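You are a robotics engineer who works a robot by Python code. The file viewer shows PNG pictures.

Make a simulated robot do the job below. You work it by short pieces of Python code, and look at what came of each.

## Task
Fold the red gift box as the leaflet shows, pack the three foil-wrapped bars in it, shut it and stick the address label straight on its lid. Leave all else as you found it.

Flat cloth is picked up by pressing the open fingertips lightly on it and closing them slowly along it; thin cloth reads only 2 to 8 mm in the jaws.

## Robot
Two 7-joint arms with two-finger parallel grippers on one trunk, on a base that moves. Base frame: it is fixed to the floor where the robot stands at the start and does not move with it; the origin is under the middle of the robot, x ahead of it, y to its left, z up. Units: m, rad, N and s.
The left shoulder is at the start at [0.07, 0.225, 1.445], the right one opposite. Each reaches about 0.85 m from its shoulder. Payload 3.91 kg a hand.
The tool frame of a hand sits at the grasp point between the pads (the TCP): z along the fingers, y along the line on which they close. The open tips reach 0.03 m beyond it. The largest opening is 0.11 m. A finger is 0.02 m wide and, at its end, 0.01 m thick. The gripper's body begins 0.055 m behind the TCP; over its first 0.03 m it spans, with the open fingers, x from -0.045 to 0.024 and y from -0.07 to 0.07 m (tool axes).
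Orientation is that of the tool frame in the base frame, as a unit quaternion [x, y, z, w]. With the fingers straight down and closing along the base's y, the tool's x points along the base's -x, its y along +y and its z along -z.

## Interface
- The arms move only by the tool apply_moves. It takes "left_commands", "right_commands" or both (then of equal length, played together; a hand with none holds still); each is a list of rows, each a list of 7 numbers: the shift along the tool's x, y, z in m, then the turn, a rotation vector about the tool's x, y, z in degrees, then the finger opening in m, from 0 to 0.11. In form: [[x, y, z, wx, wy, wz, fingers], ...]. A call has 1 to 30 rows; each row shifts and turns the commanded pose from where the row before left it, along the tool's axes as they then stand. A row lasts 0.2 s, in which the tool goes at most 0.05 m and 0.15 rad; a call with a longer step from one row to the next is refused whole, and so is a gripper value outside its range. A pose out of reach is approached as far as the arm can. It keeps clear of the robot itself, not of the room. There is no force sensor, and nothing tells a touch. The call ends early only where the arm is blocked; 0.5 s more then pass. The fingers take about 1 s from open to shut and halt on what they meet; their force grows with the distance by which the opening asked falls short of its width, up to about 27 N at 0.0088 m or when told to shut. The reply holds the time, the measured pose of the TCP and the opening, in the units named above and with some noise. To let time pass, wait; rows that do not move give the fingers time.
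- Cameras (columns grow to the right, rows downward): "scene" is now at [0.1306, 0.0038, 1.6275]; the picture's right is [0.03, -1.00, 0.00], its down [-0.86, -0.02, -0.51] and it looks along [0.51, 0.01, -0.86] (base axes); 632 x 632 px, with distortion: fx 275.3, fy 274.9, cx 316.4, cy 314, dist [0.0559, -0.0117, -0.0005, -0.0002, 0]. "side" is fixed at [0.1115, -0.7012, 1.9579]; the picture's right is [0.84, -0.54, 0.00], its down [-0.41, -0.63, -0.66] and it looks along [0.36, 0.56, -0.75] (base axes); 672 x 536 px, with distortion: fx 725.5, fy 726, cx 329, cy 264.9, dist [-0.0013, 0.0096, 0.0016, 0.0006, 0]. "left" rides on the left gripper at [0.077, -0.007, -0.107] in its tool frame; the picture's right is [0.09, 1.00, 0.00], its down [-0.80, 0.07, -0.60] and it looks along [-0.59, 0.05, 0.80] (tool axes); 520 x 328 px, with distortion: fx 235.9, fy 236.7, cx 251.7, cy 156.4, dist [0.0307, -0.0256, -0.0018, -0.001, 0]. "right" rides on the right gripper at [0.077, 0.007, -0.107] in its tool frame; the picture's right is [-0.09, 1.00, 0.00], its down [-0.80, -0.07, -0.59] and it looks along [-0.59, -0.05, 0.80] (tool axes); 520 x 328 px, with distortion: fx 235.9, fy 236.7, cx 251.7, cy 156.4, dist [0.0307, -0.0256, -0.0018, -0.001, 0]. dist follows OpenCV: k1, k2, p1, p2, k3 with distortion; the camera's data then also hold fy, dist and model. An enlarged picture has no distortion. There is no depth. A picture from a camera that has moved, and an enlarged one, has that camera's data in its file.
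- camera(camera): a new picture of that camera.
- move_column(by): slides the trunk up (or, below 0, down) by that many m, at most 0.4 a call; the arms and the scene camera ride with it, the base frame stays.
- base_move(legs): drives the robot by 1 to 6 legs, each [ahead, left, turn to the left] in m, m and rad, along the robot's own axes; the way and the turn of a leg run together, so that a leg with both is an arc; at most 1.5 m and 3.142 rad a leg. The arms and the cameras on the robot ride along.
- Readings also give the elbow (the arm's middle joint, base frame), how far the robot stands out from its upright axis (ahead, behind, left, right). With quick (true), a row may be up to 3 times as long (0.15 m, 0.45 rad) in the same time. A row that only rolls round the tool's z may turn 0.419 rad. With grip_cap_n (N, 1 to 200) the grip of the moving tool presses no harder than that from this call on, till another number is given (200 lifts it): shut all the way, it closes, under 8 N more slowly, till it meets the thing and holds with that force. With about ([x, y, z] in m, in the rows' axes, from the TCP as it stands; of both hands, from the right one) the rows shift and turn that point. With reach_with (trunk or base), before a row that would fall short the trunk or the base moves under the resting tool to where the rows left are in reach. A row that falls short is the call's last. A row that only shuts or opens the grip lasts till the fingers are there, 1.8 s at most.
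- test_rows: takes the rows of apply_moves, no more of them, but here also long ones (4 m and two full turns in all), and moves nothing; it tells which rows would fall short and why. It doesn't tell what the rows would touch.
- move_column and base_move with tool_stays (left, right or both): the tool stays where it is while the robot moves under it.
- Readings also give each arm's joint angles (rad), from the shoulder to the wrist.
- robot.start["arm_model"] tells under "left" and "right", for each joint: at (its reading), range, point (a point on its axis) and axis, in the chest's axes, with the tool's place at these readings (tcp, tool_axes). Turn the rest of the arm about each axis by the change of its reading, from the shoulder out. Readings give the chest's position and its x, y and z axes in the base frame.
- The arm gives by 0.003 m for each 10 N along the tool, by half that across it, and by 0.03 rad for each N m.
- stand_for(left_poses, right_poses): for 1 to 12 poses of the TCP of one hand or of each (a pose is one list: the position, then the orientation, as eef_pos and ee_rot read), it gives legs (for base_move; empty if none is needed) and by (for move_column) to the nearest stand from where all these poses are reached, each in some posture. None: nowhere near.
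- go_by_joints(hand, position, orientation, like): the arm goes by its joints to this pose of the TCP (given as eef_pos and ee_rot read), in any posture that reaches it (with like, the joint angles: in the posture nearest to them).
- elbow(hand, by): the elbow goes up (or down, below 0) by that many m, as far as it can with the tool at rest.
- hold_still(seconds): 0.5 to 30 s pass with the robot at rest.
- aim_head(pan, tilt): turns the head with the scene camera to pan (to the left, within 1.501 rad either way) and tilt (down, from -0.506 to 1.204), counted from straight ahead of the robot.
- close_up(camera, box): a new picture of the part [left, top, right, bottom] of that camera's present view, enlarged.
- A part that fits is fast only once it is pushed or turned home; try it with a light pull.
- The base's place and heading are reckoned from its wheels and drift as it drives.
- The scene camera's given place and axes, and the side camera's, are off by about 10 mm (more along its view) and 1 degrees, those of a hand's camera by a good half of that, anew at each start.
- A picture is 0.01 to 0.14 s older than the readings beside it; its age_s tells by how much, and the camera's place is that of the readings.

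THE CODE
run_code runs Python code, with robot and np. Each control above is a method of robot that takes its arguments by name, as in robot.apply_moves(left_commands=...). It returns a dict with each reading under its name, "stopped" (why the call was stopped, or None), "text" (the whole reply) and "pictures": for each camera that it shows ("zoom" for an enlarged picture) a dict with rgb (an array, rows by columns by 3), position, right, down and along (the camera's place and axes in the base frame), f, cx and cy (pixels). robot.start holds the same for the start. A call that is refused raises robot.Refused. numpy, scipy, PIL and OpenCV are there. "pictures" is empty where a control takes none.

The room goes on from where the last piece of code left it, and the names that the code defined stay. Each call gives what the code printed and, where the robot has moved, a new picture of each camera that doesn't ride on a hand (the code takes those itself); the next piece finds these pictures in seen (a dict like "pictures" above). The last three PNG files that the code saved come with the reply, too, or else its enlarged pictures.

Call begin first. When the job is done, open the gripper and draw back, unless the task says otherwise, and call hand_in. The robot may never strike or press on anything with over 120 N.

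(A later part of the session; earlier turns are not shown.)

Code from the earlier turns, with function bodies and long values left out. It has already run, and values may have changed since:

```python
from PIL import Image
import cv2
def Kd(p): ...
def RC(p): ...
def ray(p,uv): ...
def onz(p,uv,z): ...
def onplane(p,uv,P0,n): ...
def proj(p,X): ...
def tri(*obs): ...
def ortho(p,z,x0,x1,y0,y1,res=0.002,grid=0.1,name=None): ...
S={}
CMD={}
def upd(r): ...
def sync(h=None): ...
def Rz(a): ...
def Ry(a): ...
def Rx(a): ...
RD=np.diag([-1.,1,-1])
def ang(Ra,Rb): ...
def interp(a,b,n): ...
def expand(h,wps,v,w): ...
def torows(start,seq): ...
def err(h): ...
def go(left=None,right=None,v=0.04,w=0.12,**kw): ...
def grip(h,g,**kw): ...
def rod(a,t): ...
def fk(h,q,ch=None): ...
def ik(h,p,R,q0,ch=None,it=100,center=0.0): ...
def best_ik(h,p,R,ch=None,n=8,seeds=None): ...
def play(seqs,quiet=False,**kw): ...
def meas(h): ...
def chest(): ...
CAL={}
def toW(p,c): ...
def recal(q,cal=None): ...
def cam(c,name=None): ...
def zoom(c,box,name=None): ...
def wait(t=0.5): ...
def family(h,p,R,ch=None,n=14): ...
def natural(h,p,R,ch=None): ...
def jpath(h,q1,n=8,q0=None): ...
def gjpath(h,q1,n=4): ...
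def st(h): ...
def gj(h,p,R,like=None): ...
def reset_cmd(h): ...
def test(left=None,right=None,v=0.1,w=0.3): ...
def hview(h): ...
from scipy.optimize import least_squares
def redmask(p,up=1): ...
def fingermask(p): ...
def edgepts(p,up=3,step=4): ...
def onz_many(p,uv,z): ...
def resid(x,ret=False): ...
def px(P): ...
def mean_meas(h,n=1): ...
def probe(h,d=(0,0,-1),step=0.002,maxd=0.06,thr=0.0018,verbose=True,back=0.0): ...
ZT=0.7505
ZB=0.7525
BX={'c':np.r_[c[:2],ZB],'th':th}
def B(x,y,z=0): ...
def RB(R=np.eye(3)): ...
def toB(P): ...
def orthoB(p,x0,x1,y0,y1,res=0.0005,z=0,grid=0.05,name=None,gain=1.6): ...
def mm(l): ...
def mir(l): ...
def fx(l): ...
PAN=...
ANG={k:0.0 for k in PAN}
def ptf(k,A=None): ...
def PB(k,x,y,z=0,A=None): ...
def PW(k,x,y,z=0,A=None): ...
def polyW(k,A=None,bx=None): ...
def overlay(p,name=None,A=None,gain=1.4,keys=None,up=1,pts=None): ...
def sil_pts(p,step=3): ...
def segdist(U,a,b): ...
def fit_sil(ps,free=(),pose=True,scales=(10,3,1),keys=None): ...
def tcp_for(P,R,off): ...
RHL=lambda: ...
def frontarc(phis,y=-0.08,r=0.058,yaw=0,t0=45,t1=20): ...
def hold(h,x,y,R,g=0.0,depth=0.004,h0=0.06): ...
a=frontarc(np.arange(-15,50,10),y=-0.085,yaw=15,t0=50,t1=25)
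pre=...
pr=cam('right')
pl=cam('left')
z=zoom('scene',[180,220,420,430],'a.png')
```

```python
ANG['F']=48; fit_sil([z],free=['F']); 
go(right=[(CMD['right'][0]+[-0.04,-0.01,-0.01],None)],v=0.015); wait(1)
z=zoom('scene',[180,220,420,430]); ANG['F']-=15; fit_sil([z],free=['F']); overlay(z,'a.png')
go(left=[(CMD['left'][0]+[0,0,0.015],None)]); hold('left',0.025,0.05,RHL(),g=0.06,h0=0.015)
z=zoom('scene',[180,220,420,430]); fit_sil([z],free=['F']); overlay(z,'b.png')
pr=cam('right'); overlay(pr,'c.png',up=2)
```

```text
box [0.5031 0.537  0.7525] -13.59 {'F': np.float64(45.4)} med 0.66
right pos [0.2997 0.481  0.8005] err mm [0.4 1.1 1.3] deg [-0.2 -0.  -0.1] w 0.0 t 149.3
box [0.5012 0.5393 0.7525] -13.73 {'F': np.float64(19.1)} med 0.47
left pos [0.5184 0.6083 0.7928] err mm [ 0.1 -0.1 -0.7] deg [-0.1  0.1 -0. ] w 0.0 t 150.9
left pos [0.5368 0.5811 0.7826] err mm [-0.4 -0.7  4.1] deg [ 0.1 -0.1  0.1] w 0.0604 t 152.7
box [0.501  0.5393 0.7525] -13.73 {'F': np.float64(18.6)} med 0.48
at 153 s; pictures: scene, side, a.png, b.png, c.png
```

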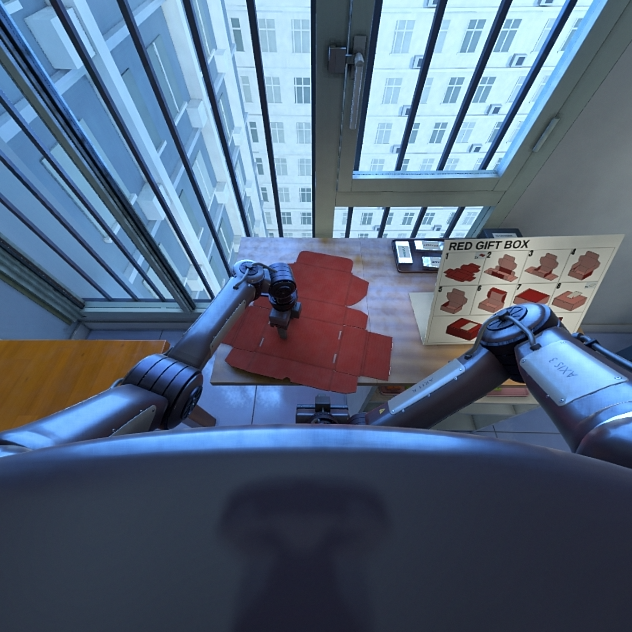

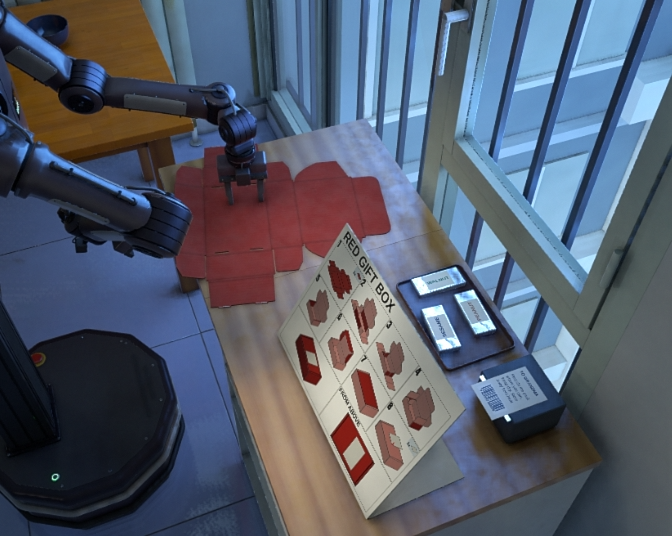

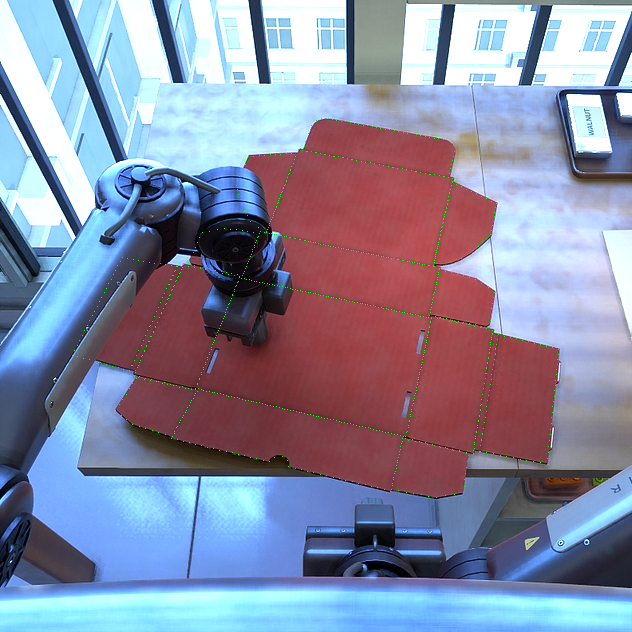

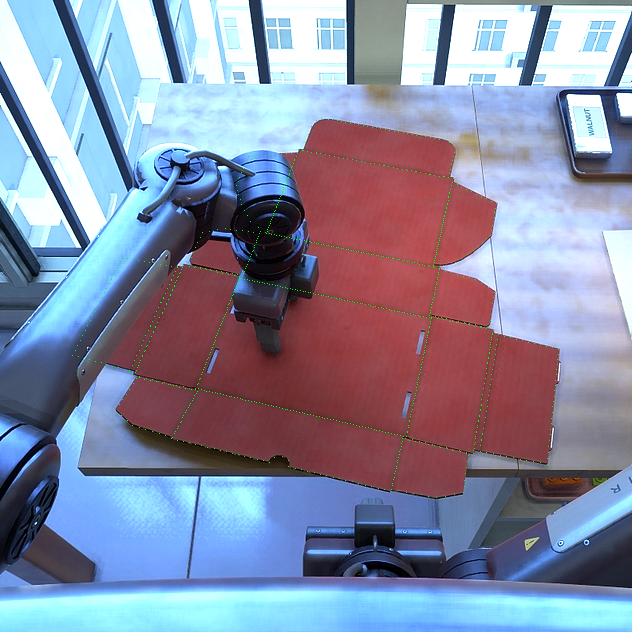

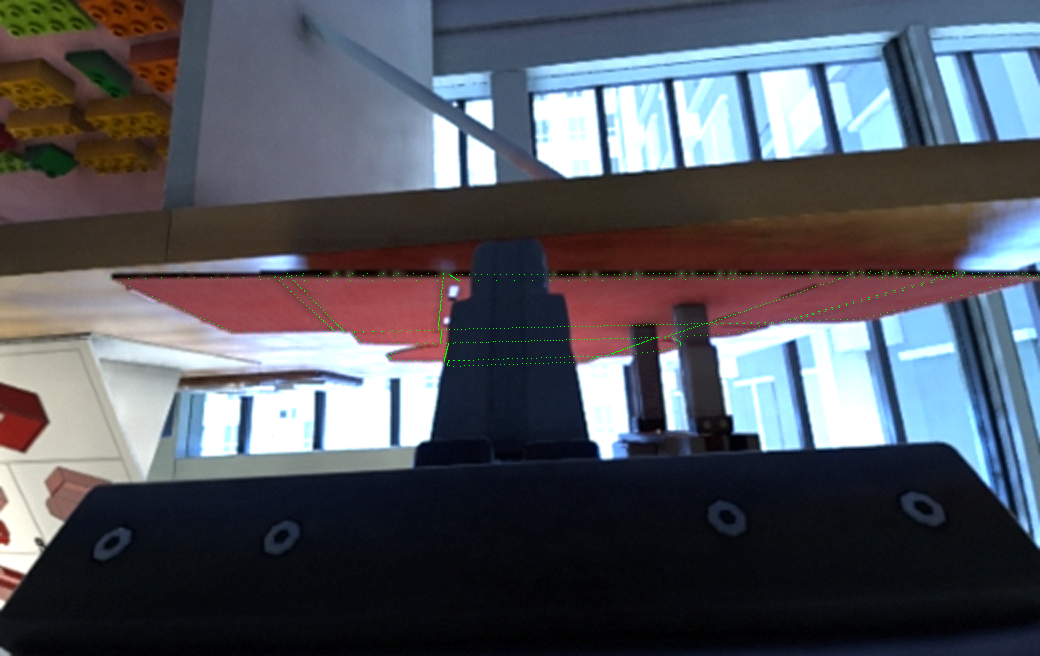

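```python
a=frontarc(np.arange(5,120,10),y=-0.075,yaw=15,t0=50,t1=25)
go(right=[(a[0][0]+RB()@[-0.03,0,0.0],a[0][1],0.0)]); go(right=a,v=0.01)
z=zoom('scene',[180,220,420,430]); ANG['F']=115; fit_sil([z]); overlay(z,'a.png')
pl=cam('left'); 
go(right=frontarc([100,85,70],y=-0.075,yaw=15,t0=50,t1=25),v=0.015); go(right=[(CMD['right'][0]+[-0.04,-0.05,0.02],None)]); wait(1)
z=zoom('scene',[180,220,420,430]); ANG['F']=85; fit_sil([z],free=['F']); overlay(z,'b.png')
pl2=cam('left'); Image.fromarray(np.vstack([pl['rgb'],overlay(pl2)])).resize((780,984)).save('c.png')
```

```text
right pos [0.2963 0.5069 0.7691] err mm [-1.   2.7  0.2] deg [-0.4  0.2 -0.3] w 0.0 t 153.6
right pos [0.4155 0.4783 0.8286] err mm [1.2 0.5 1.1] deg [-0.4  0.  -0.1] w 0.0 t 159.1
box [0.5073 0.5377 0.7525] -10.32 {} med 0.94
right pos [0.3776 0.4806 0.8262] err mm [-0.4  1.9 -0.4] deg [-0.3  0.4 -0.2] w 0.0 t 161.0
right pos [0.3394 0.4302 0.8467] err mm [1.4 1.4 0.1] deg [-0.1  0.4 -0.2] w 0.0 t 161.9
box [0.5108 0.5378 0.7525] -9.81 {'F': np.float64(93.1)} med 0.77
at 163 s; pictures: scene, side, a.png, b.png, c.png
```

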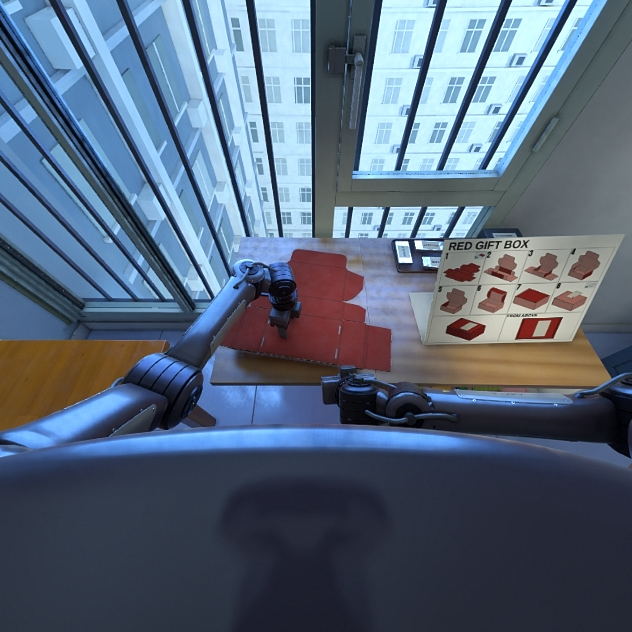

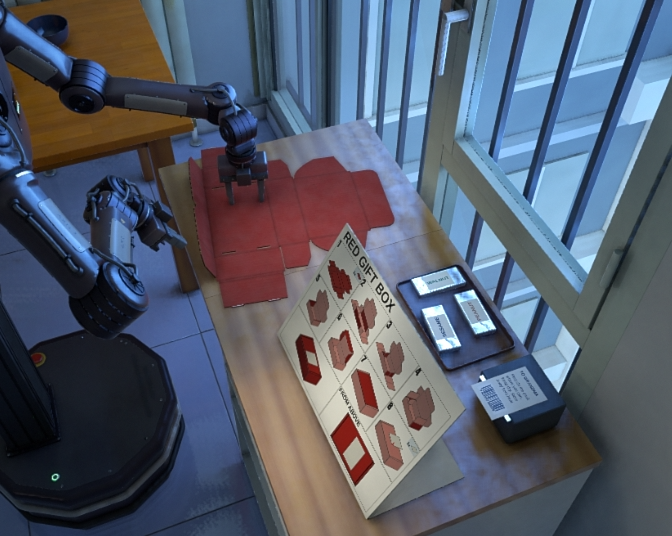

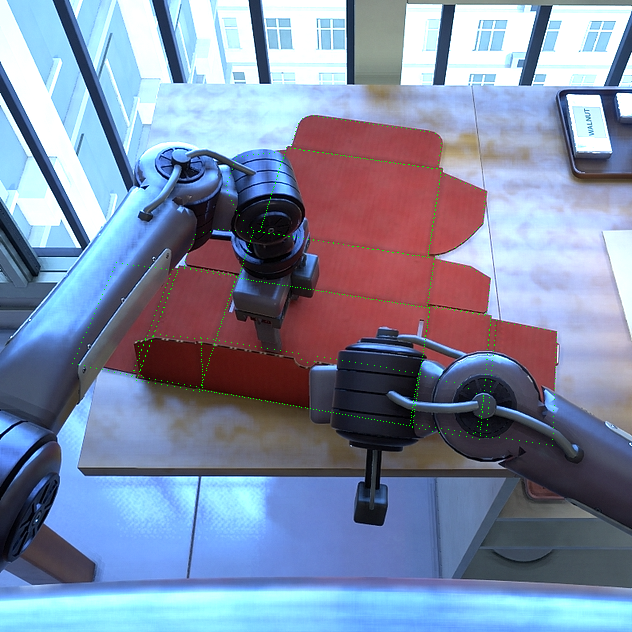

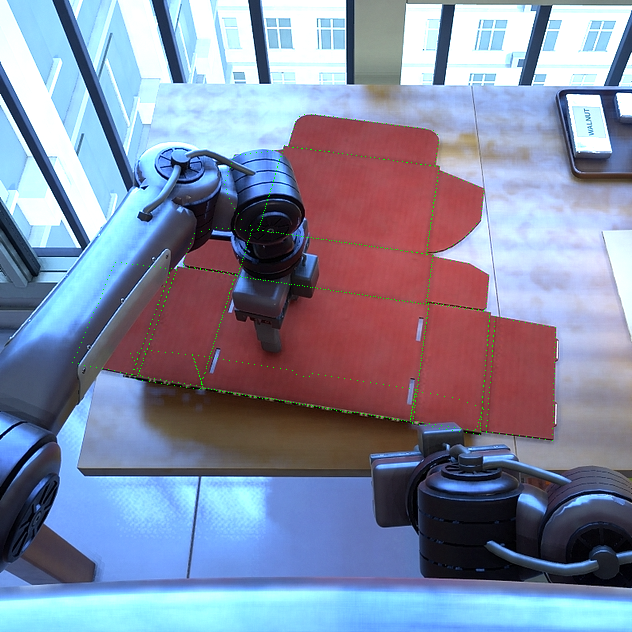

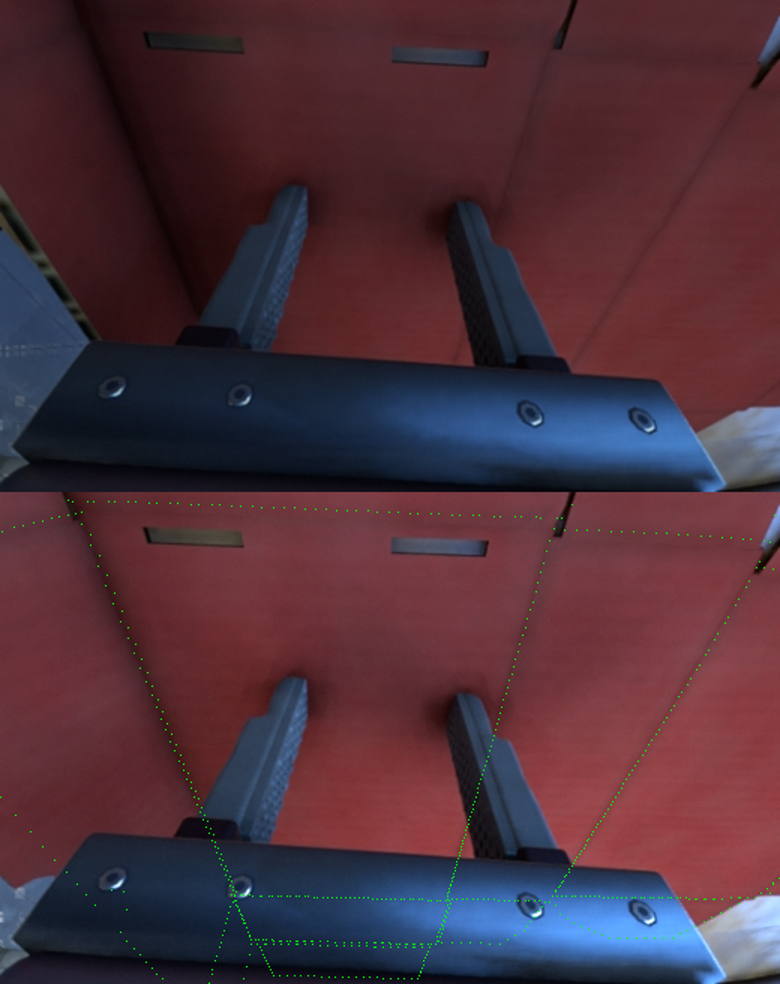

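```python
ANG['F']=69; fit_sil([z])
zd=zoom('side',[150,110,430,330]); U=sil_pts(zd)
def fitcam(p):
    U=cv2.undistortPoints(sil_pts(p).reshape(-1,1,2),*Kd(p))[:,0]; Ps=[polyW(k) for k in PAN]
    def f(x):
        q=recal(p,x); a=[];b=[]
        for P in Ps:
            Pc=(P-q['position'])@RC(q); n=Pc[:,:2]/Pc[:,2:]; a.append(n); b.append(np.roll(n,1,0))
        return np.r_[segdist(U,np.vstack(a),np.vstack(b))*1200,x[:3]/0.01,x[3:]/0.017]
    x=np.array(CAL.get(p['cam'],np.zeros(6)))+1e-5
    for fs in (20,5,1.5): s=least_squares(f,x,loss='cauchy',f_scale=fs,x_scale=0.01); x=s.x
    print(x,np.median(np.abs(s.fun))); return x
CAL['side']=fitcam(zd); zd=recal(zd); fit_sil([z,zd],free=['F']); overlay(zd,'a.png',up=2)
```

```text
box [0.5099 0.5377 0.7525] -9.66 {} med 0.51
[-0.5433 -0.0308  0.5537 -0.0607  0.452  -0.3972] 6.47231057500992
box [0.5093 0.5376 0.7525] -9.56 {'F': np.float64(69.8)} med 1.61
at 163 s; pictures: a.png
```

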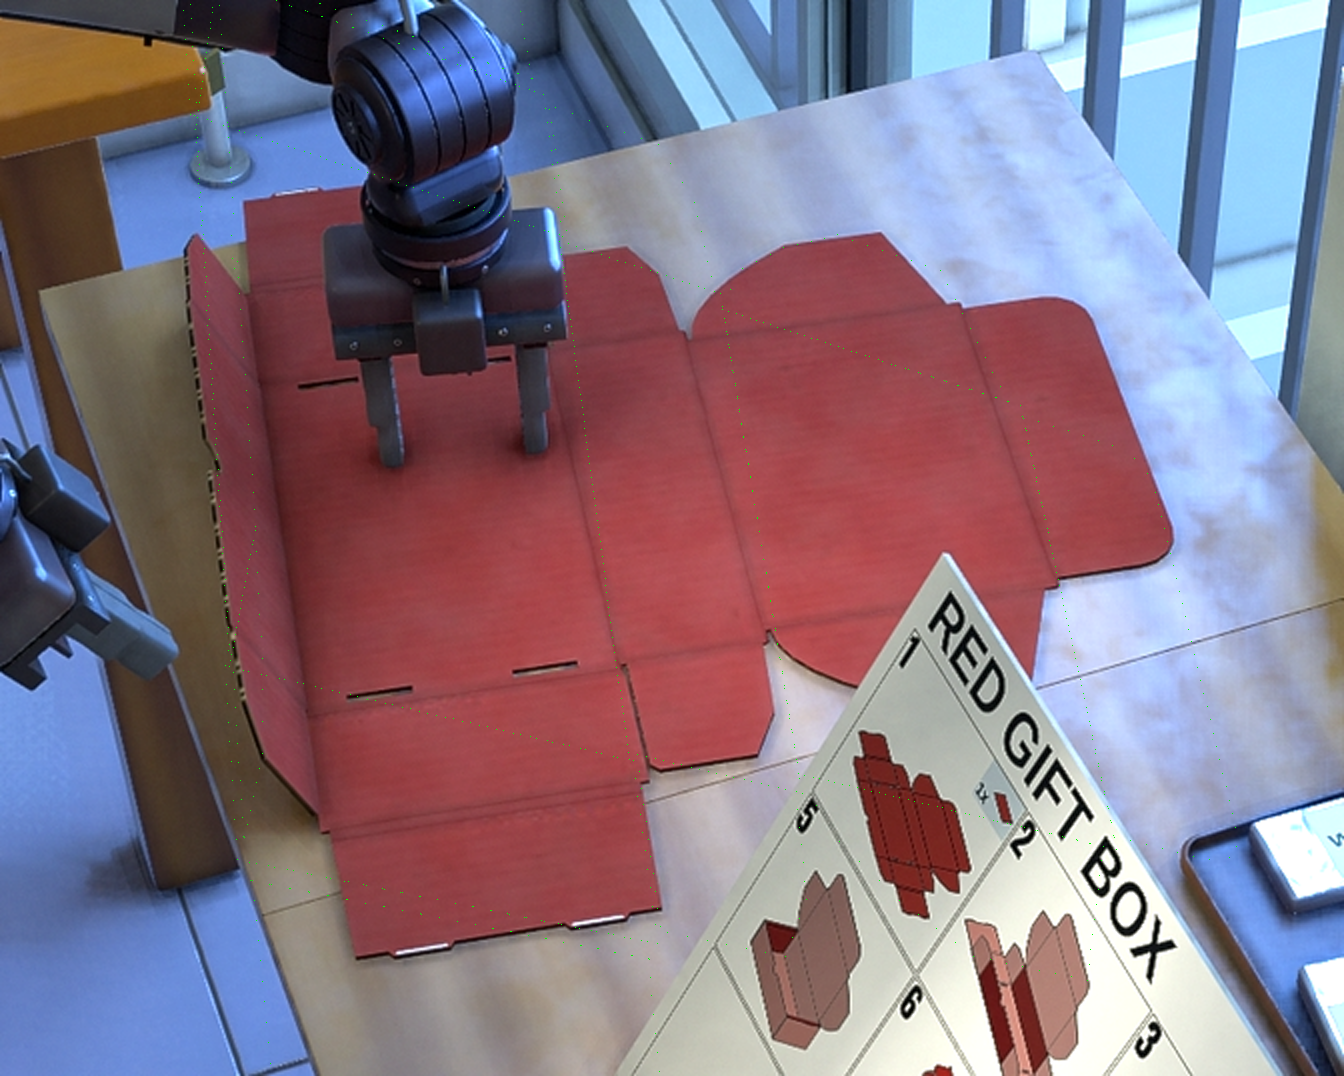

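```python
obs=[((379,692),('base',-39,-109)),((545,667),('base',39,-109)),((328,383),('base',-39,109)),((356,955),('iR',-68.5,-262.5)),((660,907),('iR',68.5,-262.5)),((243,201),('iL',-68.5,262.5)),((881,233),('dL',261.5,166)),((1057,585),('lid',290,-105)),((962,303),('lid',290,105)),((628,247),('eKL',127,182))]
def calpts(p,obs,up=1):
    P=np.array([PW(*o[1]) for o in obs]); U=(np.array([o[0] for o in obs])+.5)/up-.5
    s=least_squares(lambda x:np.r_[(proj(recal(p,x),P)-U).ravel(),x[:3]/0.012,x[3:]/0.017],np.zeros(6),x_scale=0.01); print(s.x,np.round(s.fun,1)); return s.x
CAL['side']=calpts(zd,obs,2); zd=recal(zd)
def overlay(p,name=None,A=None,gain=1.4,keys=None,up=1,pts=None):
    im=np.clip(p['rgb']*gain,0,255).astype(np.uint8)
    if up!=1: im=cv2.resize(im,None,fx=up,fy=up,interpolation=cv2.INTER_CUBIC)
    im=np.ascontiguousarray(im)
    for k in (keys if keys is not None else PAN):
        P=polyW(k,A); P=np.vstack([P,P[:1]])
        for a,b in zip(P[:-1],P[1:]):
            n=max(2,int(np.linalg.norm(a-b)/0.006)); Q=np.linspace(a,b,n); Pc=(Q-p['position'])@RC(p); ok=(Pc[:,2]>0.02)&(np.hypot(Pc[:,0],Pc[:,1])<1.5*Pc[:,2])
            for u in proj(p,Q)[ok]:
                x,y=int((u[0]+.5)*up-.5),int((u[1]+.5)*up-.5)
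                if 0<=x<im.shape[1] and 0<=y<im.shape[0]: im[y:y+2,x:x+2]=(0,255,0)
    if pts is not None:
        for u in proj(p,pts): cv2.drawMarker(im,(int((u[0]+.5)*up),int((u[1]+.5)*up)),(255,255,0),cv2.MARKER_CROSS,9)
    if name: Image.fromarray(im).save(name)
    return im
_sil=sil_pts
def sil_pts(p,step=3,gate=0.03):
    c=_sil(p,step); a=[];b=[]
    for k in PAN:
        u=proj(p,polyW(k)); a.append(u); b.append(np.roll(u,1,0))
    d=segdist(c,np.vstack(a),np.vstack(b)); return c[d<gate*p['f']/np.linalg.norm(BX['c']-p['position'])]
def fit_pts(obs,free=(),pose=False):
    # obs: (picture, uv, (panel,x,y))
    c0,t0,A0=BX['c'].copy(),BX['th'],dict(ANG)
    def f(x):
        if pose: BX['c']=c0+np.r_[x[:2]/1000,0]; BX['th']=t0+x[2]
        for k,v in zip(free,x[3:]): ANG[k]=A0[k]+v
        return np.r_[np.concatenate([proj(p,PW(*m))[0]-np.array(uv) for p,uv,m in obs]),0.01*x]
    s=least_squares(f,np.zeros(3+len(free))+1e-3,diff_step=None); f(s.x)
    print('box',BX['c'],'%.2f'%BX['th'],{k:round(float(ANG[k]),1) for k in free},np.round(s.fun[:2*len(obs)],1))
fit_pts([(zd,(93,122),('eFL',-127,182)),(zd,(130.5,380),('eFR',-127,-182))],free=['F'])
overlay(zd,'a.png')
```

```text
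[ 0.0006  0.001  -0.0044 -0.0037  0.0109  0.0044] [ 0.3  0.3 -0.3  0.4  0.6 -0.1 -1.   0.2  0.7 -0.5  0.1 -0.6  0.5  0.6  0.5 -0.1 -1.  -0.7 -0.3  0.5  0.1  0.1 -0.4 -0.2  0.6  0.3]
box [0.5093 0.5376 0.7525] -9.56 {'F': 62.1} [ 1.  -4.1 -2.6  0.4]
at 163 s; pictures: a.png
```

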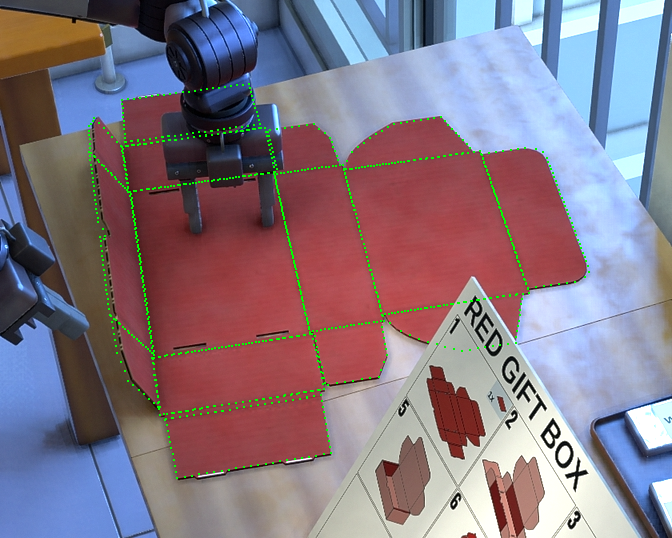

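```python
go(left=[(CMD['left'][0]+[0,0,0.03],None,0.11)])
R180=lambda: RB(Rz(-179)@RD)
test(left=[(B(0.04,0.035,0.05),R180())])
hold('left',0.04,0.035,R180(),g=0.11,depth=0.007,h0=0.02); st('left')
a=frontarc(np.arange(50,141,10),y=-0.05,yaw=10,t0=50,t1=30)
go(right=[(a[0][0]+RB()@[-0.02,0,0.0],a[0][1],0.0)]); go(right=a,v=0.01); wait(2)
pl=cam('left'); zd=zoom('side',[150,110,430,330]); ANG['F']=140; overlay(zd,'a.png')
go(right=frontarc([120,100,85],y=-0.05,yaw=10,t0=50,t1=30),v=0.015); go(right=[(CMD['right'][0]+[-0.04,-0.06,0.0],None)]); wait(1)
z=zoom('scene',[180,220,420,430]); ANG['F']=88; fit_sil([z]); overlay(z,'b.png')
pl2=cam('left'); Image.fromarray(np.vstack([pl['rgb'],overlay(pl2)])).resize((780,984)).save('c.png')
```

```text
left pos [0.5377 0.5806 0.8086] err mm [ 0.6 -1.2  0.1] deg [0.2 0.2 0.2] w 0.1104 t 163.7
every row is in reach
left pos [0.555  0.564  0.7832] err mm [-0.3 -1.2  7.7] deg [-0.1 -0.2 -0.3] w 0.1096 t 167.9
left [ 0.86  0.01 -0.81  0.57 -1.11 -0.91 -1.68] elbow [0.3054 0.7194 1.1105] chest z 1.2971
right pos [0.3454 0.5117 0.8123] err mm [ 0.4  1.7 -0.2] deg [0.  0.1 0.1] w 0.0 t 169.1
right pos [0.4453 0.4948 0.8153] err mm [-3.7  1.8  5. ] deg [-0.1 -0.1  0. ] w 0.0 t 173.4
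right pos [0.4014 0.5018 0.8299] err mm [ 1.7  0.5 -0.3] deg [-0.1  0.2 -0. ] w 0.0 t 177.7
right pos [0.3601 0.4426 0.8325] err mm [0.3 1.3 2.3] deg [0.1 0.2 0.2] w 0.0 t 178.6
box [0.5116 0.5368 0.7525] -9.43 {} med 0.96
at 180 s; pictures: scene, side, a.png, b.png, c.png
```

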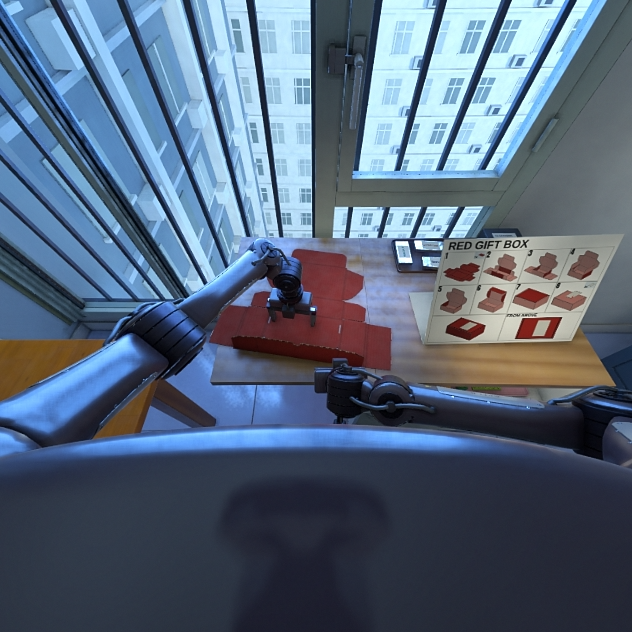

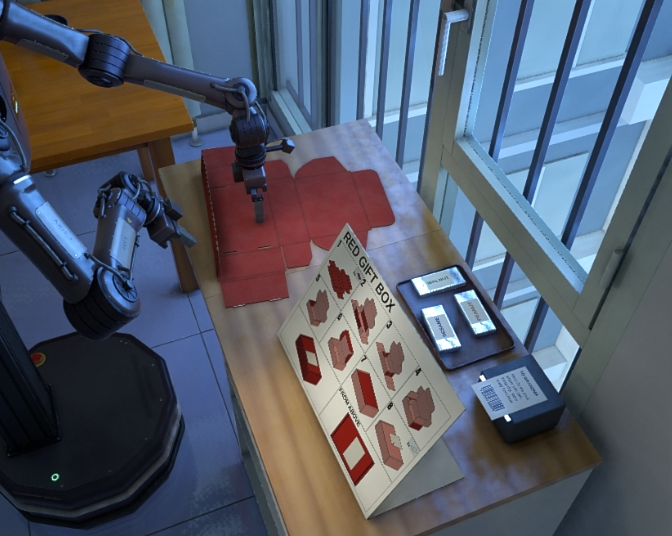

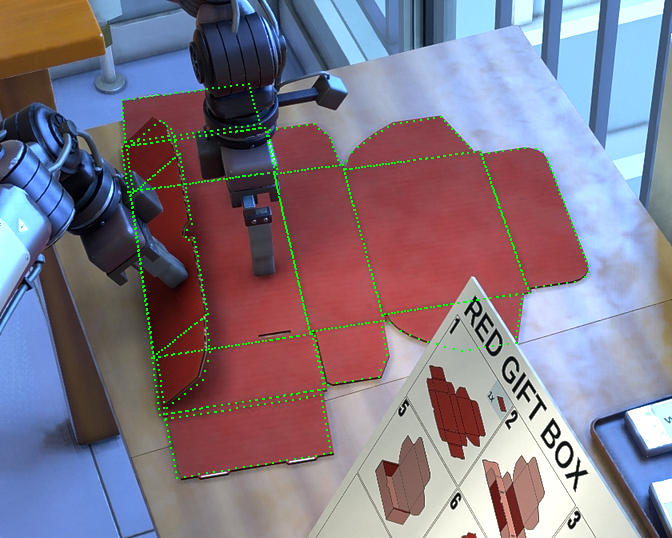

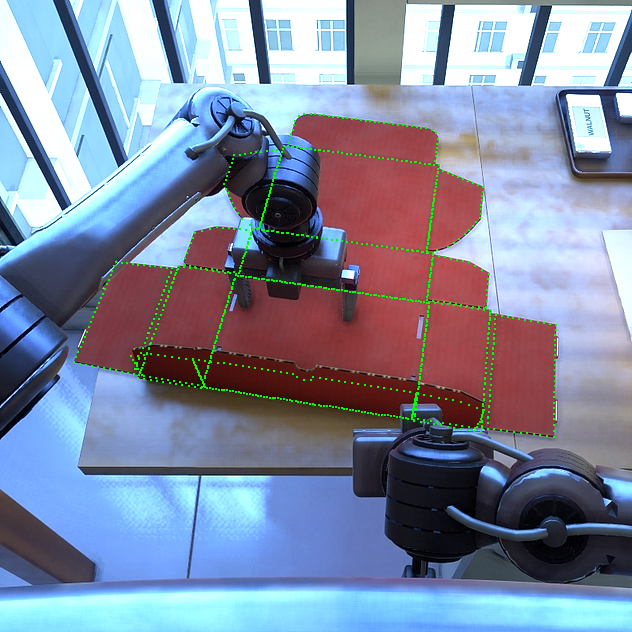

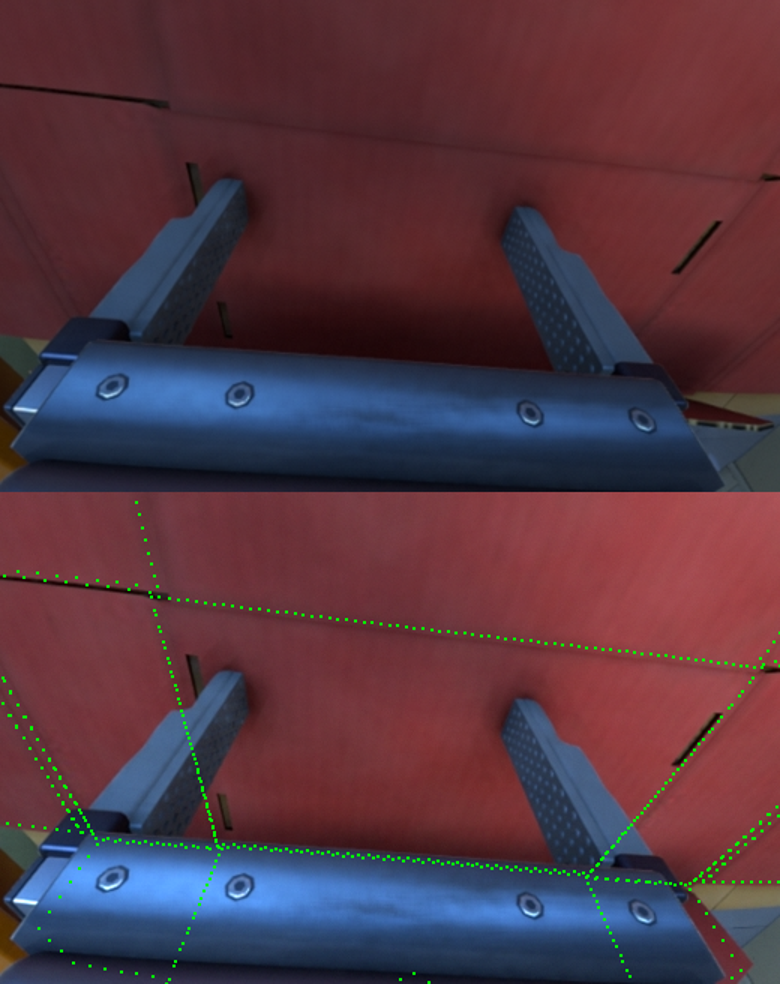

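```python
wait(3)
z=zoom('scene',[200,270,400,400],'a.png'); zd=zoom('side',[180,120,330,310])
u=proj(cam('side'),meas('right')[0])[0]; zoom('side',[u[0]-60,u[1]-55,u[0]+40,u[1]+25],'b.png')
zoom('right',[200,80,320,200],'c.png')
s0=cam('scene'); d0=cam('side')
print('orange corner',tri((s0,(167.5,341)),(d0,(192,122))))
print(z['f'],z['cx'],z['cy'])
```

```text
orange corner (array([0.4921, 0.9237, 0.7542]), [0.0011, 0.0011])
876.9 366.9 249.5
at 183 s; pictures: scene, side, a.png, b.png, c.png
```

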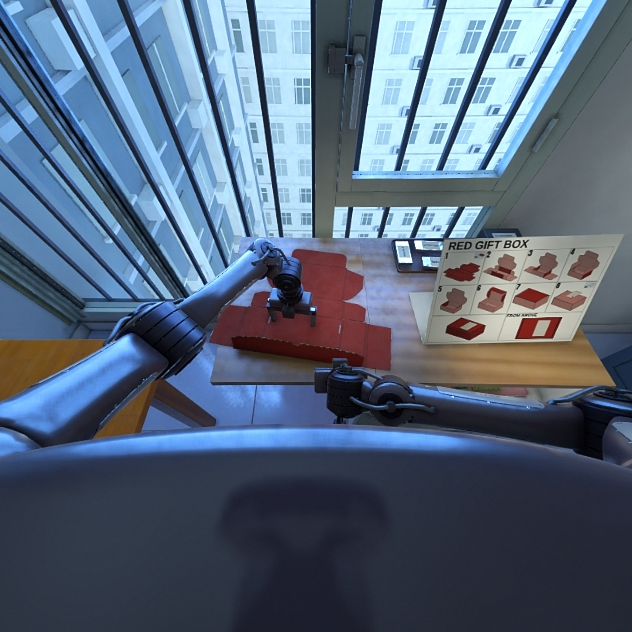

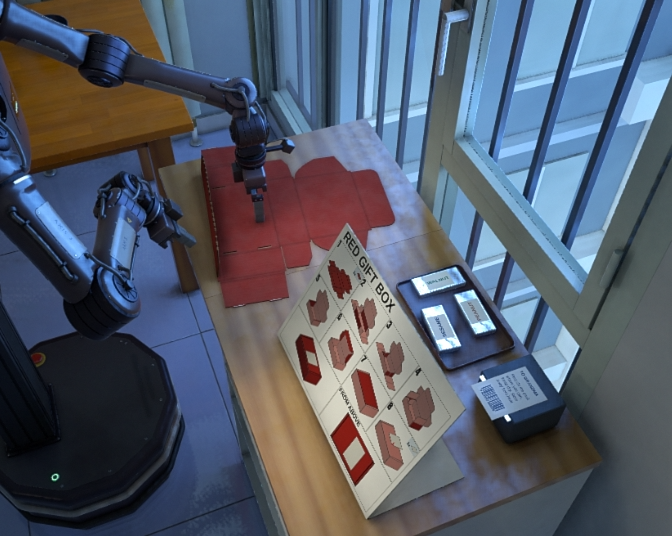

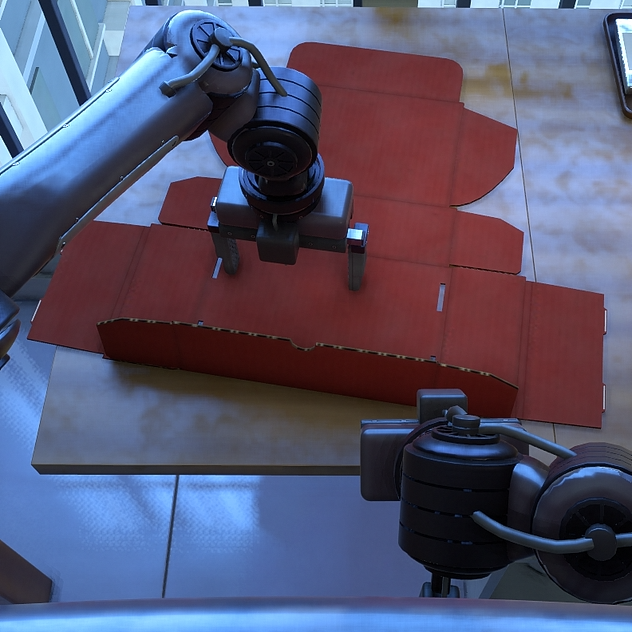

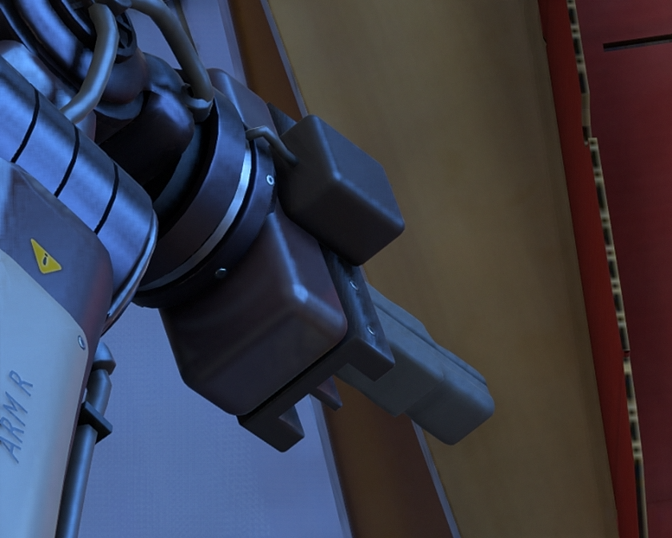

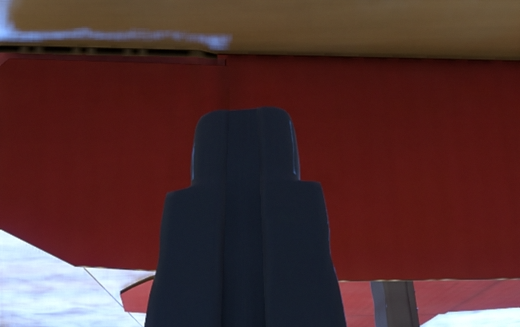

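```python
def boxpts(x0,x1,y0,y1,z0,z1,s=0.005):
    g=[np.linspace(a,b,max(2,int(np.ceil((b-a)/s))+1)) for a,b in((x0,x1),(y0,y1),(z0,z1))]
    P=np.stack(np.meshgrid(*g,indexing='ij'),-1); m=np.zeros(P.shape[:3],bool); m[[0,-1]]=1; m[:,[0,-1]]=1; m[:,:,[0,-1]]=1
    return P[m]
_t=np.linspace(0,2*np.pi,40); _w=np.array([[0.045*np.cos(t),0.045*np.sin(t),z] for t in _t for z in np.arange(-0.24,-0.114,0.007)])
_body=np.vstack([boxpts(-0.024,0.024,-0.06,0.06,-0.115,-0.055,0.006),boxpts(-0.045,-0.02,-0.018,0.018,-0.105,-0.058,0.006)])
_cam=np.vstack([boxpts(0.065,0.105,-0.022,0.022,-0.135,-0.097,0.006),boxpts(0.04,0.07,-0.005,0.005,-0.135,-0.12,0.006)])
def gparts(w):
    f=np.vstack([boxpts(-0.01,0.01,w/2,w/2+0.01,0.0,0.03,0.004),boxpts(-0.01,0.01,w/2,w/2+0.016,-0.055,0.0,0.004),boxpts(-0.014,0.014,w/2,w/2+0.016,-0.075,-0.055,0.005)])
    return {'f+':f,'f-':f*[1,-1,1],'body':_body,'cam':_cam,'wrist':_w}
from matplotlib.path import Path as _P
```

```text
Traceback (most recent call last):
  File "code36", line 12, in <module>
    from matplotlib.path import Path as _P
ModuleNotFoundError: No module named 'matplotlib'
at 183 s; pictures: none, as the robot has not moved
```

```python
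def inpoly(U,poly):
    a=poly; b=np.roll(poly,1,0); x,y=U[:,:1],U[:,1:]
    c=((a[:,1]>y)!=(b[:,1]>y))&(x<(b[:,0]-a[:,0])*(y-a[:,1])/(b[:,1]-a[:,1]+1e-12)+a[:,0]); return c.sum(1)%2==1
def clear(p,R,w,A=None,lim=0.008,skip=()):
    out={}
    for nm,G in gparts(w).items():
        Pw=G@R.T+p; Pb=toB(Pw)
        for k in PAN:
            Rk,tk=ptf(k,A); L=(Pb-tk)@Rk; dz=np.abs(L[:,2]+0.001); m=dz<lim+0.001
            if not m.any(): continue
            poly=mm(PAN[k][3])[:,:2]; U=L[m,:2]; d=segdist(U,poly,np.roll(poly,1,0)); d[inpoly(U,poly)]=0
            d=np.hypot(d,np.maximum(dz[m]-0.001,0)).min()
            if d<lim and (nm,k) not in skip: out[nm+':'+k]=int(round(d*1000))
        for tn,m,zt in (('table',(Pw[:,0]>0.362)&(Pw[:,0]<0.94)&(Pw[:,1]<0.782),ZT),('orange',(Pw[:,0]<0.505)&(Pw[:,1]>0.912),0.757)):
            if m.any() and Pw[m,2].min()-zt<(lim if tn=='table' else 0.02): out[nm+':'+tn]=int(round((Pw[m,2].min()-zt)*1000))
    return out
def refine(h,p,R=None,n=2,tol=0.0012):
    for i in range(n):
        e=np.array(p)-meas(h)[0]
        if np.linalg.norm(e)<tol: break
        go(**{h:[(CMD[h][0]+e,R)]},quiet=True)
    print(h,'refined',np.round((meas(h)[0]-p)*1000,1))
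ANG['F']=93; fit_sil([z],free=['F'])
go(right=[([0.40,0.30,0.88],Ry(-15)@RD)])
go(left=[(CMD['left'][0]+[0,0,0.02],None),(B(0.0,0.04,0.13),RB(Rz(-135)@RD),0.04),(B(-0.072,0.04,0.13),RHL(),0.04)])
go(left=[(B(-0.072,0.04,0.048),RHL(),0.04)],v=0.02)
cam('left','a.png')
```

```text
box [0.5115 0.5366 0.7525] -9.45 {'F': np.float64(99.9)} med 0.53
right pos [0.4007 0.3032 0.8792] err mm [ 0.7  3.2 -0.8] deg [-0.1  0.2  0.2] w 0.0 t 184.8
left pos [0.4467 0.5873 0.8815] err mm [-0.3 -0.6 -1. ] deg [ 0.1 -0.2  0. ] w 0.0403 t 190.8
left pos [0.4483 0.5876 0.799 ] err mm [ 1.3 -0.2 -1.5] deg [0.2 0.  0. ] w 0.0403 t 192.3
at 192 s; pictures: scene, side, a.png
```

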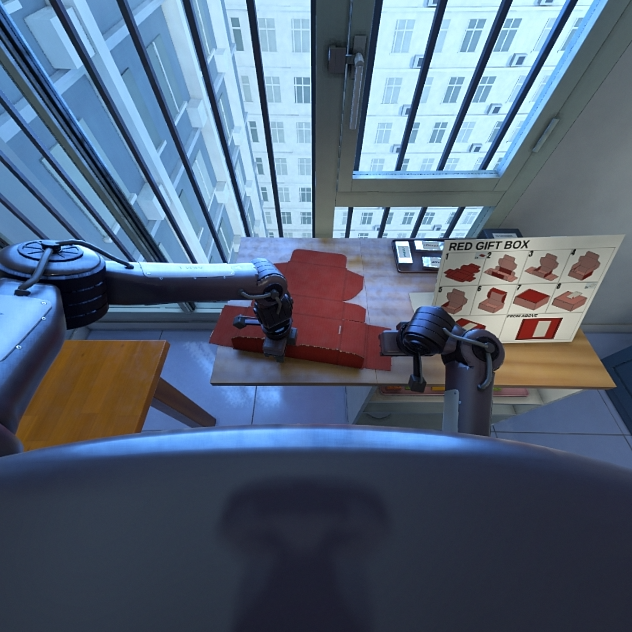

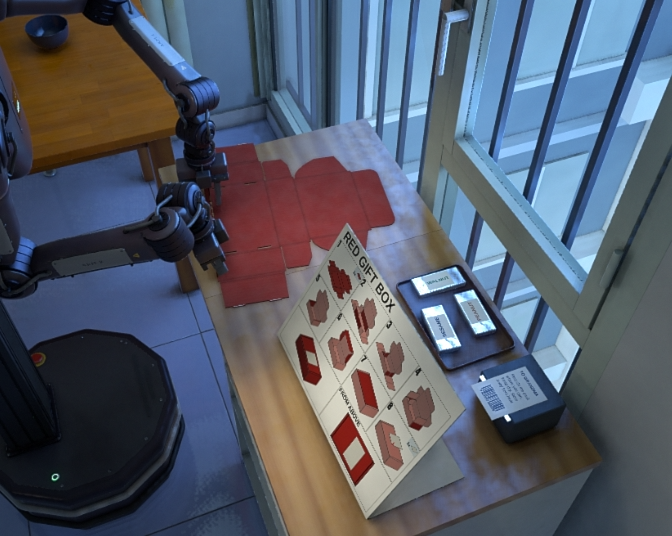

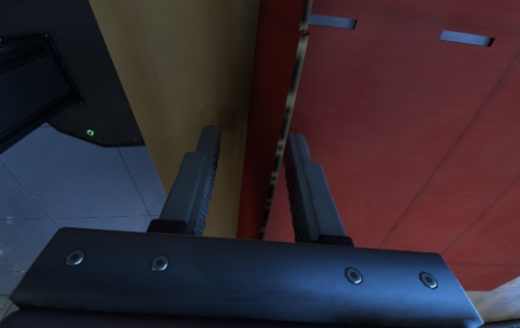

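```python
def carry(h,c,th,lift=0.001,v=0.012,w=0.04,n=6):
    p,R=CMD[h]; pb=toB(p); Rb=Rz(-BX['th'])@R; c0,t0=BX['c'].copy(),BX['th']; wps=[(p+[0,0,lift],R)]
    for i in range(1,n+1):
        ci=c0+(np.r_[c,ZB]-c0)*i/n; ti=t0+(th-t0)*i/n; wps.append((ci+Rz(ti)@pb+[0,0,lift],Rz(ti)@Rb))
    wps.append((wps[-1][0]-[0,0,lift],None))
    test(**{h:wps}); go(**{h:wps},v=v,w=w); BX['c']=np.r_[c,ZB]; BX['th']=th
grip('left',0.0); print(S['left_gripper_width'])
carry('left',[0.50,0.615],22,lift=0.002)
grip('left',0.04)
go(left=[(CMD['left'][0]+[0,0,0.08],None)])
z=zoom('scene',[150,200,420,430]); zd=zoom('side',[130,90,420,320]); fit_sil([z,zd]); overlay(z,'a.png'); overlay(zd,'b.png')
```

```text
left pos [0.4481 0.5877 0.7994] err mm [ 1.1 -0.2 -1.1] deg [0.2 0.2 0. ] w 0.0025 t 193.0
0.0025
every row is in reach
left pos [0.4185 0.6248 0.7993] err mm [ 0.2 -0.3 -1.2] deg [-0.   0.4  0.1] w 0.0025 t 197.4
left pos [0.4185 0.6263 0.7982] err mm [ 0.2  1.2 -2.3] deg [-0.   0.4  0.1] w 0.0395 t 198.4
left pos [0.417  0.6275 0.879 ] err mm [-1.3  2.4 -1.5] deg [-0.1  0.1  0.1] w 0.0395 t 199.3
box [0.4998 0.6148 0.7525] 22.26 {} med 0.80
at 199 s; pictures: scene, side, a.png, b.png
```

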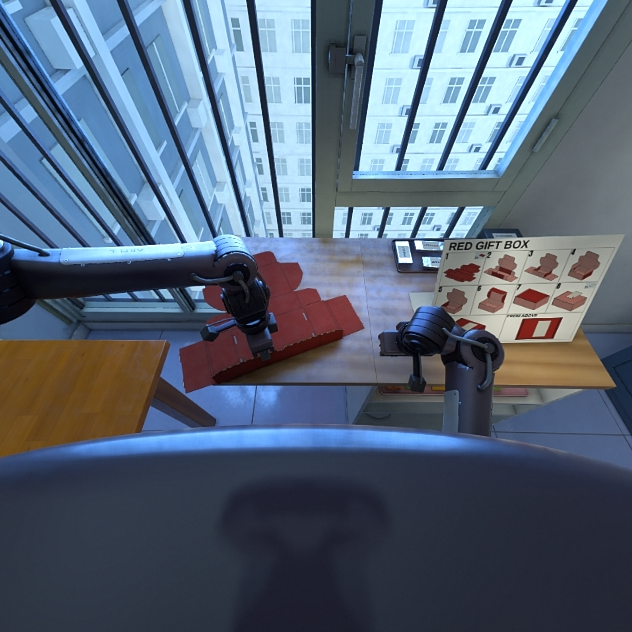

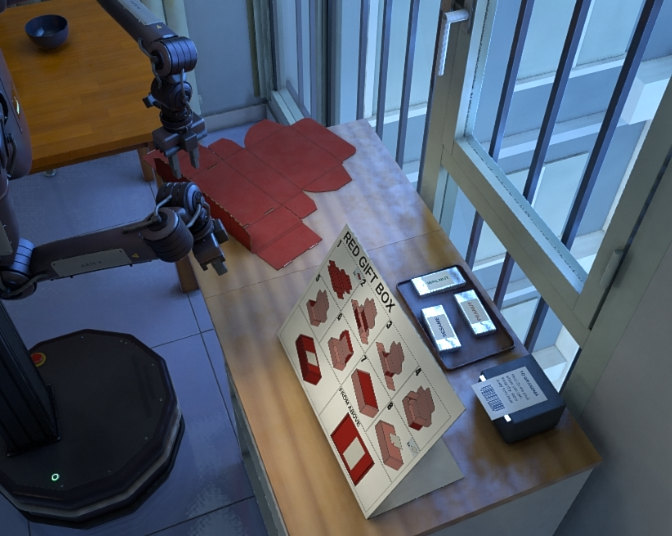

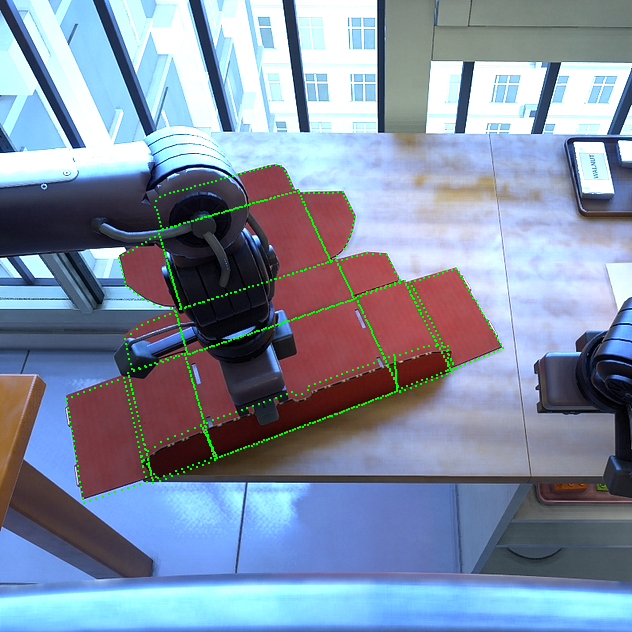

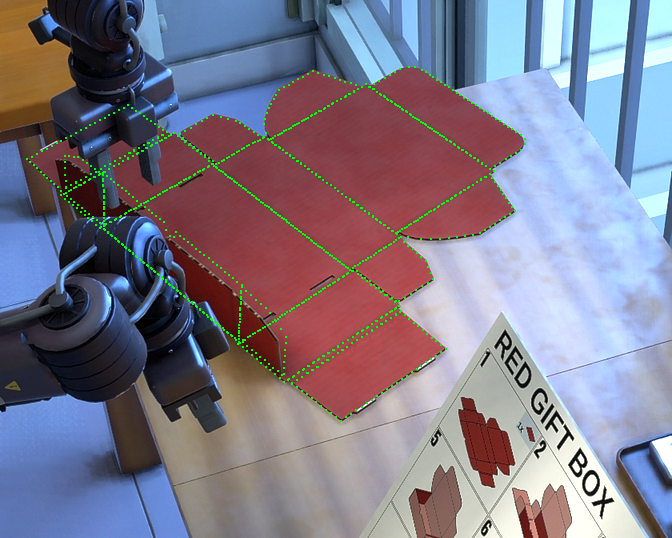

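```python
ANG['F']=93
def Rside(pitch,yaw=0): return RB(Rz(yaw)@Rx(-(90-pitch))@Rz(90)@RD)
def lidarc(phis,r=0.11,pitch=30,ytip=None):
    w=[]
    for ph in phis:
        R=Rside(pitch); a=np.radians(ph); yt=ytip if ytip else np.interp(ph,[0,25,60],[0.122,0.122,0.103])
        n=np.array([-np.sin(a),0,np.cos(a)]); P=np.array([0.074+r*np.cos(a),yt,-0.001+r*np.sin(a)])-n*0.013
        w.append((tcp_for(B(*P),R,[0,0,0.03]),R,0.0))
    return w
phs=[-12,0,20,40,60,80,95,110,125,138]
for ph,wp in zip(phs,lidarc(phs)):
    A=dict(ANG); A['K']=max(ph,0); A['dL']=np.interp(ph,[0,10,60,90],[0,30,18,0]); print(ph,wp[0],clear(*wp,A=A,lim=0.012))
for base,hz in [((0.10,0.60),1.22),((0.12,0.60),1.25),((0.06,0.58),1.2)]:
    ch=(np.array([base[0],base[1],hz]),np.eye(3)); s=''
    for wp in lidarc([-12,40,95,138]):
        o=best_ik('left',wp[0],wp[1],ch); s+=' | '+('%.2f %s'%(o[0][0],np.round(o[0][1],1)) if o else '--')
    print(base,hz,s)
```

```text
-12 [0.6093 0.8195 0.7309] {'f+:dL': 7, 'f-:dL': 3}
0 [0.614  0.8215 0.7535] {'f+:dL': 0, 'f-:dL': 0}
20 [0.612  0.8206 0.7919] {'f+:dL': 4, 'f-:dL': 8}
40 [0.601  0.8073 0.8272] {'f+:lid': 4, 'f+:dL': 0, 'f-:lid': 7, 'f-:dL': 5}
60 [0.5807 0.7873 0.8553] {'f+:lid': 0, 'f+:dL': 0, 'f-:lid': 6, 'f-:dL': 5, 'body:dL': 1}
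80 [0.5489 0.7743 0.8726] {'f+:lid': 0, 'f+:dL': 0, 'f-:lid': 10, 'f-:dL': 10, 'body:dL': 1}
95 [0.5225 0.7635 0.8772] {'f+:lid': 2, 'f+:dL': 0, 'f-:lid': 12, 'f-:dL': 11, 'body:dL': 0}
110 [0.4959 0.7526 0.8743] {'f+:lid': 1, 'f+:dL': 0, 'f-:lid': 10, 'f-:dL': 9, 'body:dL': 0}
125 [0.4709 0.7423 0.8641] {'f+:lid': 1, 'f+:dL': 0, 'f-:lid': 8, 'f-:dL': 7, 'body:dL': 2}
138 [0.4518 0.7345 0.8498] {'f+:lid': 2, 'f+:dL': 0, 'f-:lid': 6, 'f-:dL': 6, 'body:dL': 11}
(0.1, 0.6) 1.22  | 0.72 [ 0.9  0.9 -1.7  1.2 -0.   0.7 -2.3] | 0.67 [ 0.8  1.1 -1.5  1.6 -0.3  0.5 -2.3] | 0.54 [ 0.1  1.2 -0.7  2.  -0.5  0.3 -2.4] | 0.40 [-0.2  1.3 -0.6  2.1 -0.3  0.2 -2.5]
(0.12, 0.6) 1.25  | 0.73 [ 0.8  0.9 -1.8  1.1  0.1  0.7 -2.3] | 0.65 [ 0.8  1.1 -1.5  1.5 -0.2  0.5 -2.4] | 0.55 [ 0.5  1.3 -1.2  2.  -0.2  0.3 -2.4] | 0.44 [ 0.3  1.3 -1.3  2.1 -0.1  0.2 -2.5]
(0.06, 0.58) 1.2  | 0.77 [ 1.   0.9 -1.8  1.1 -0.1  0.8 -2.2] | 0.70 [ 1.   1.1 -1.5  1.4 -0.4  0.6 -2.3] | 0.64 [ 0.4  1.2 -0.8  1.9 -0.6  0.4 -2.3] | 0.46 [-0.   1.3 -0.6  2.1 -0.4  0.2 -2.4]
at 199 s; pictures: none, as the robot has not moved
```

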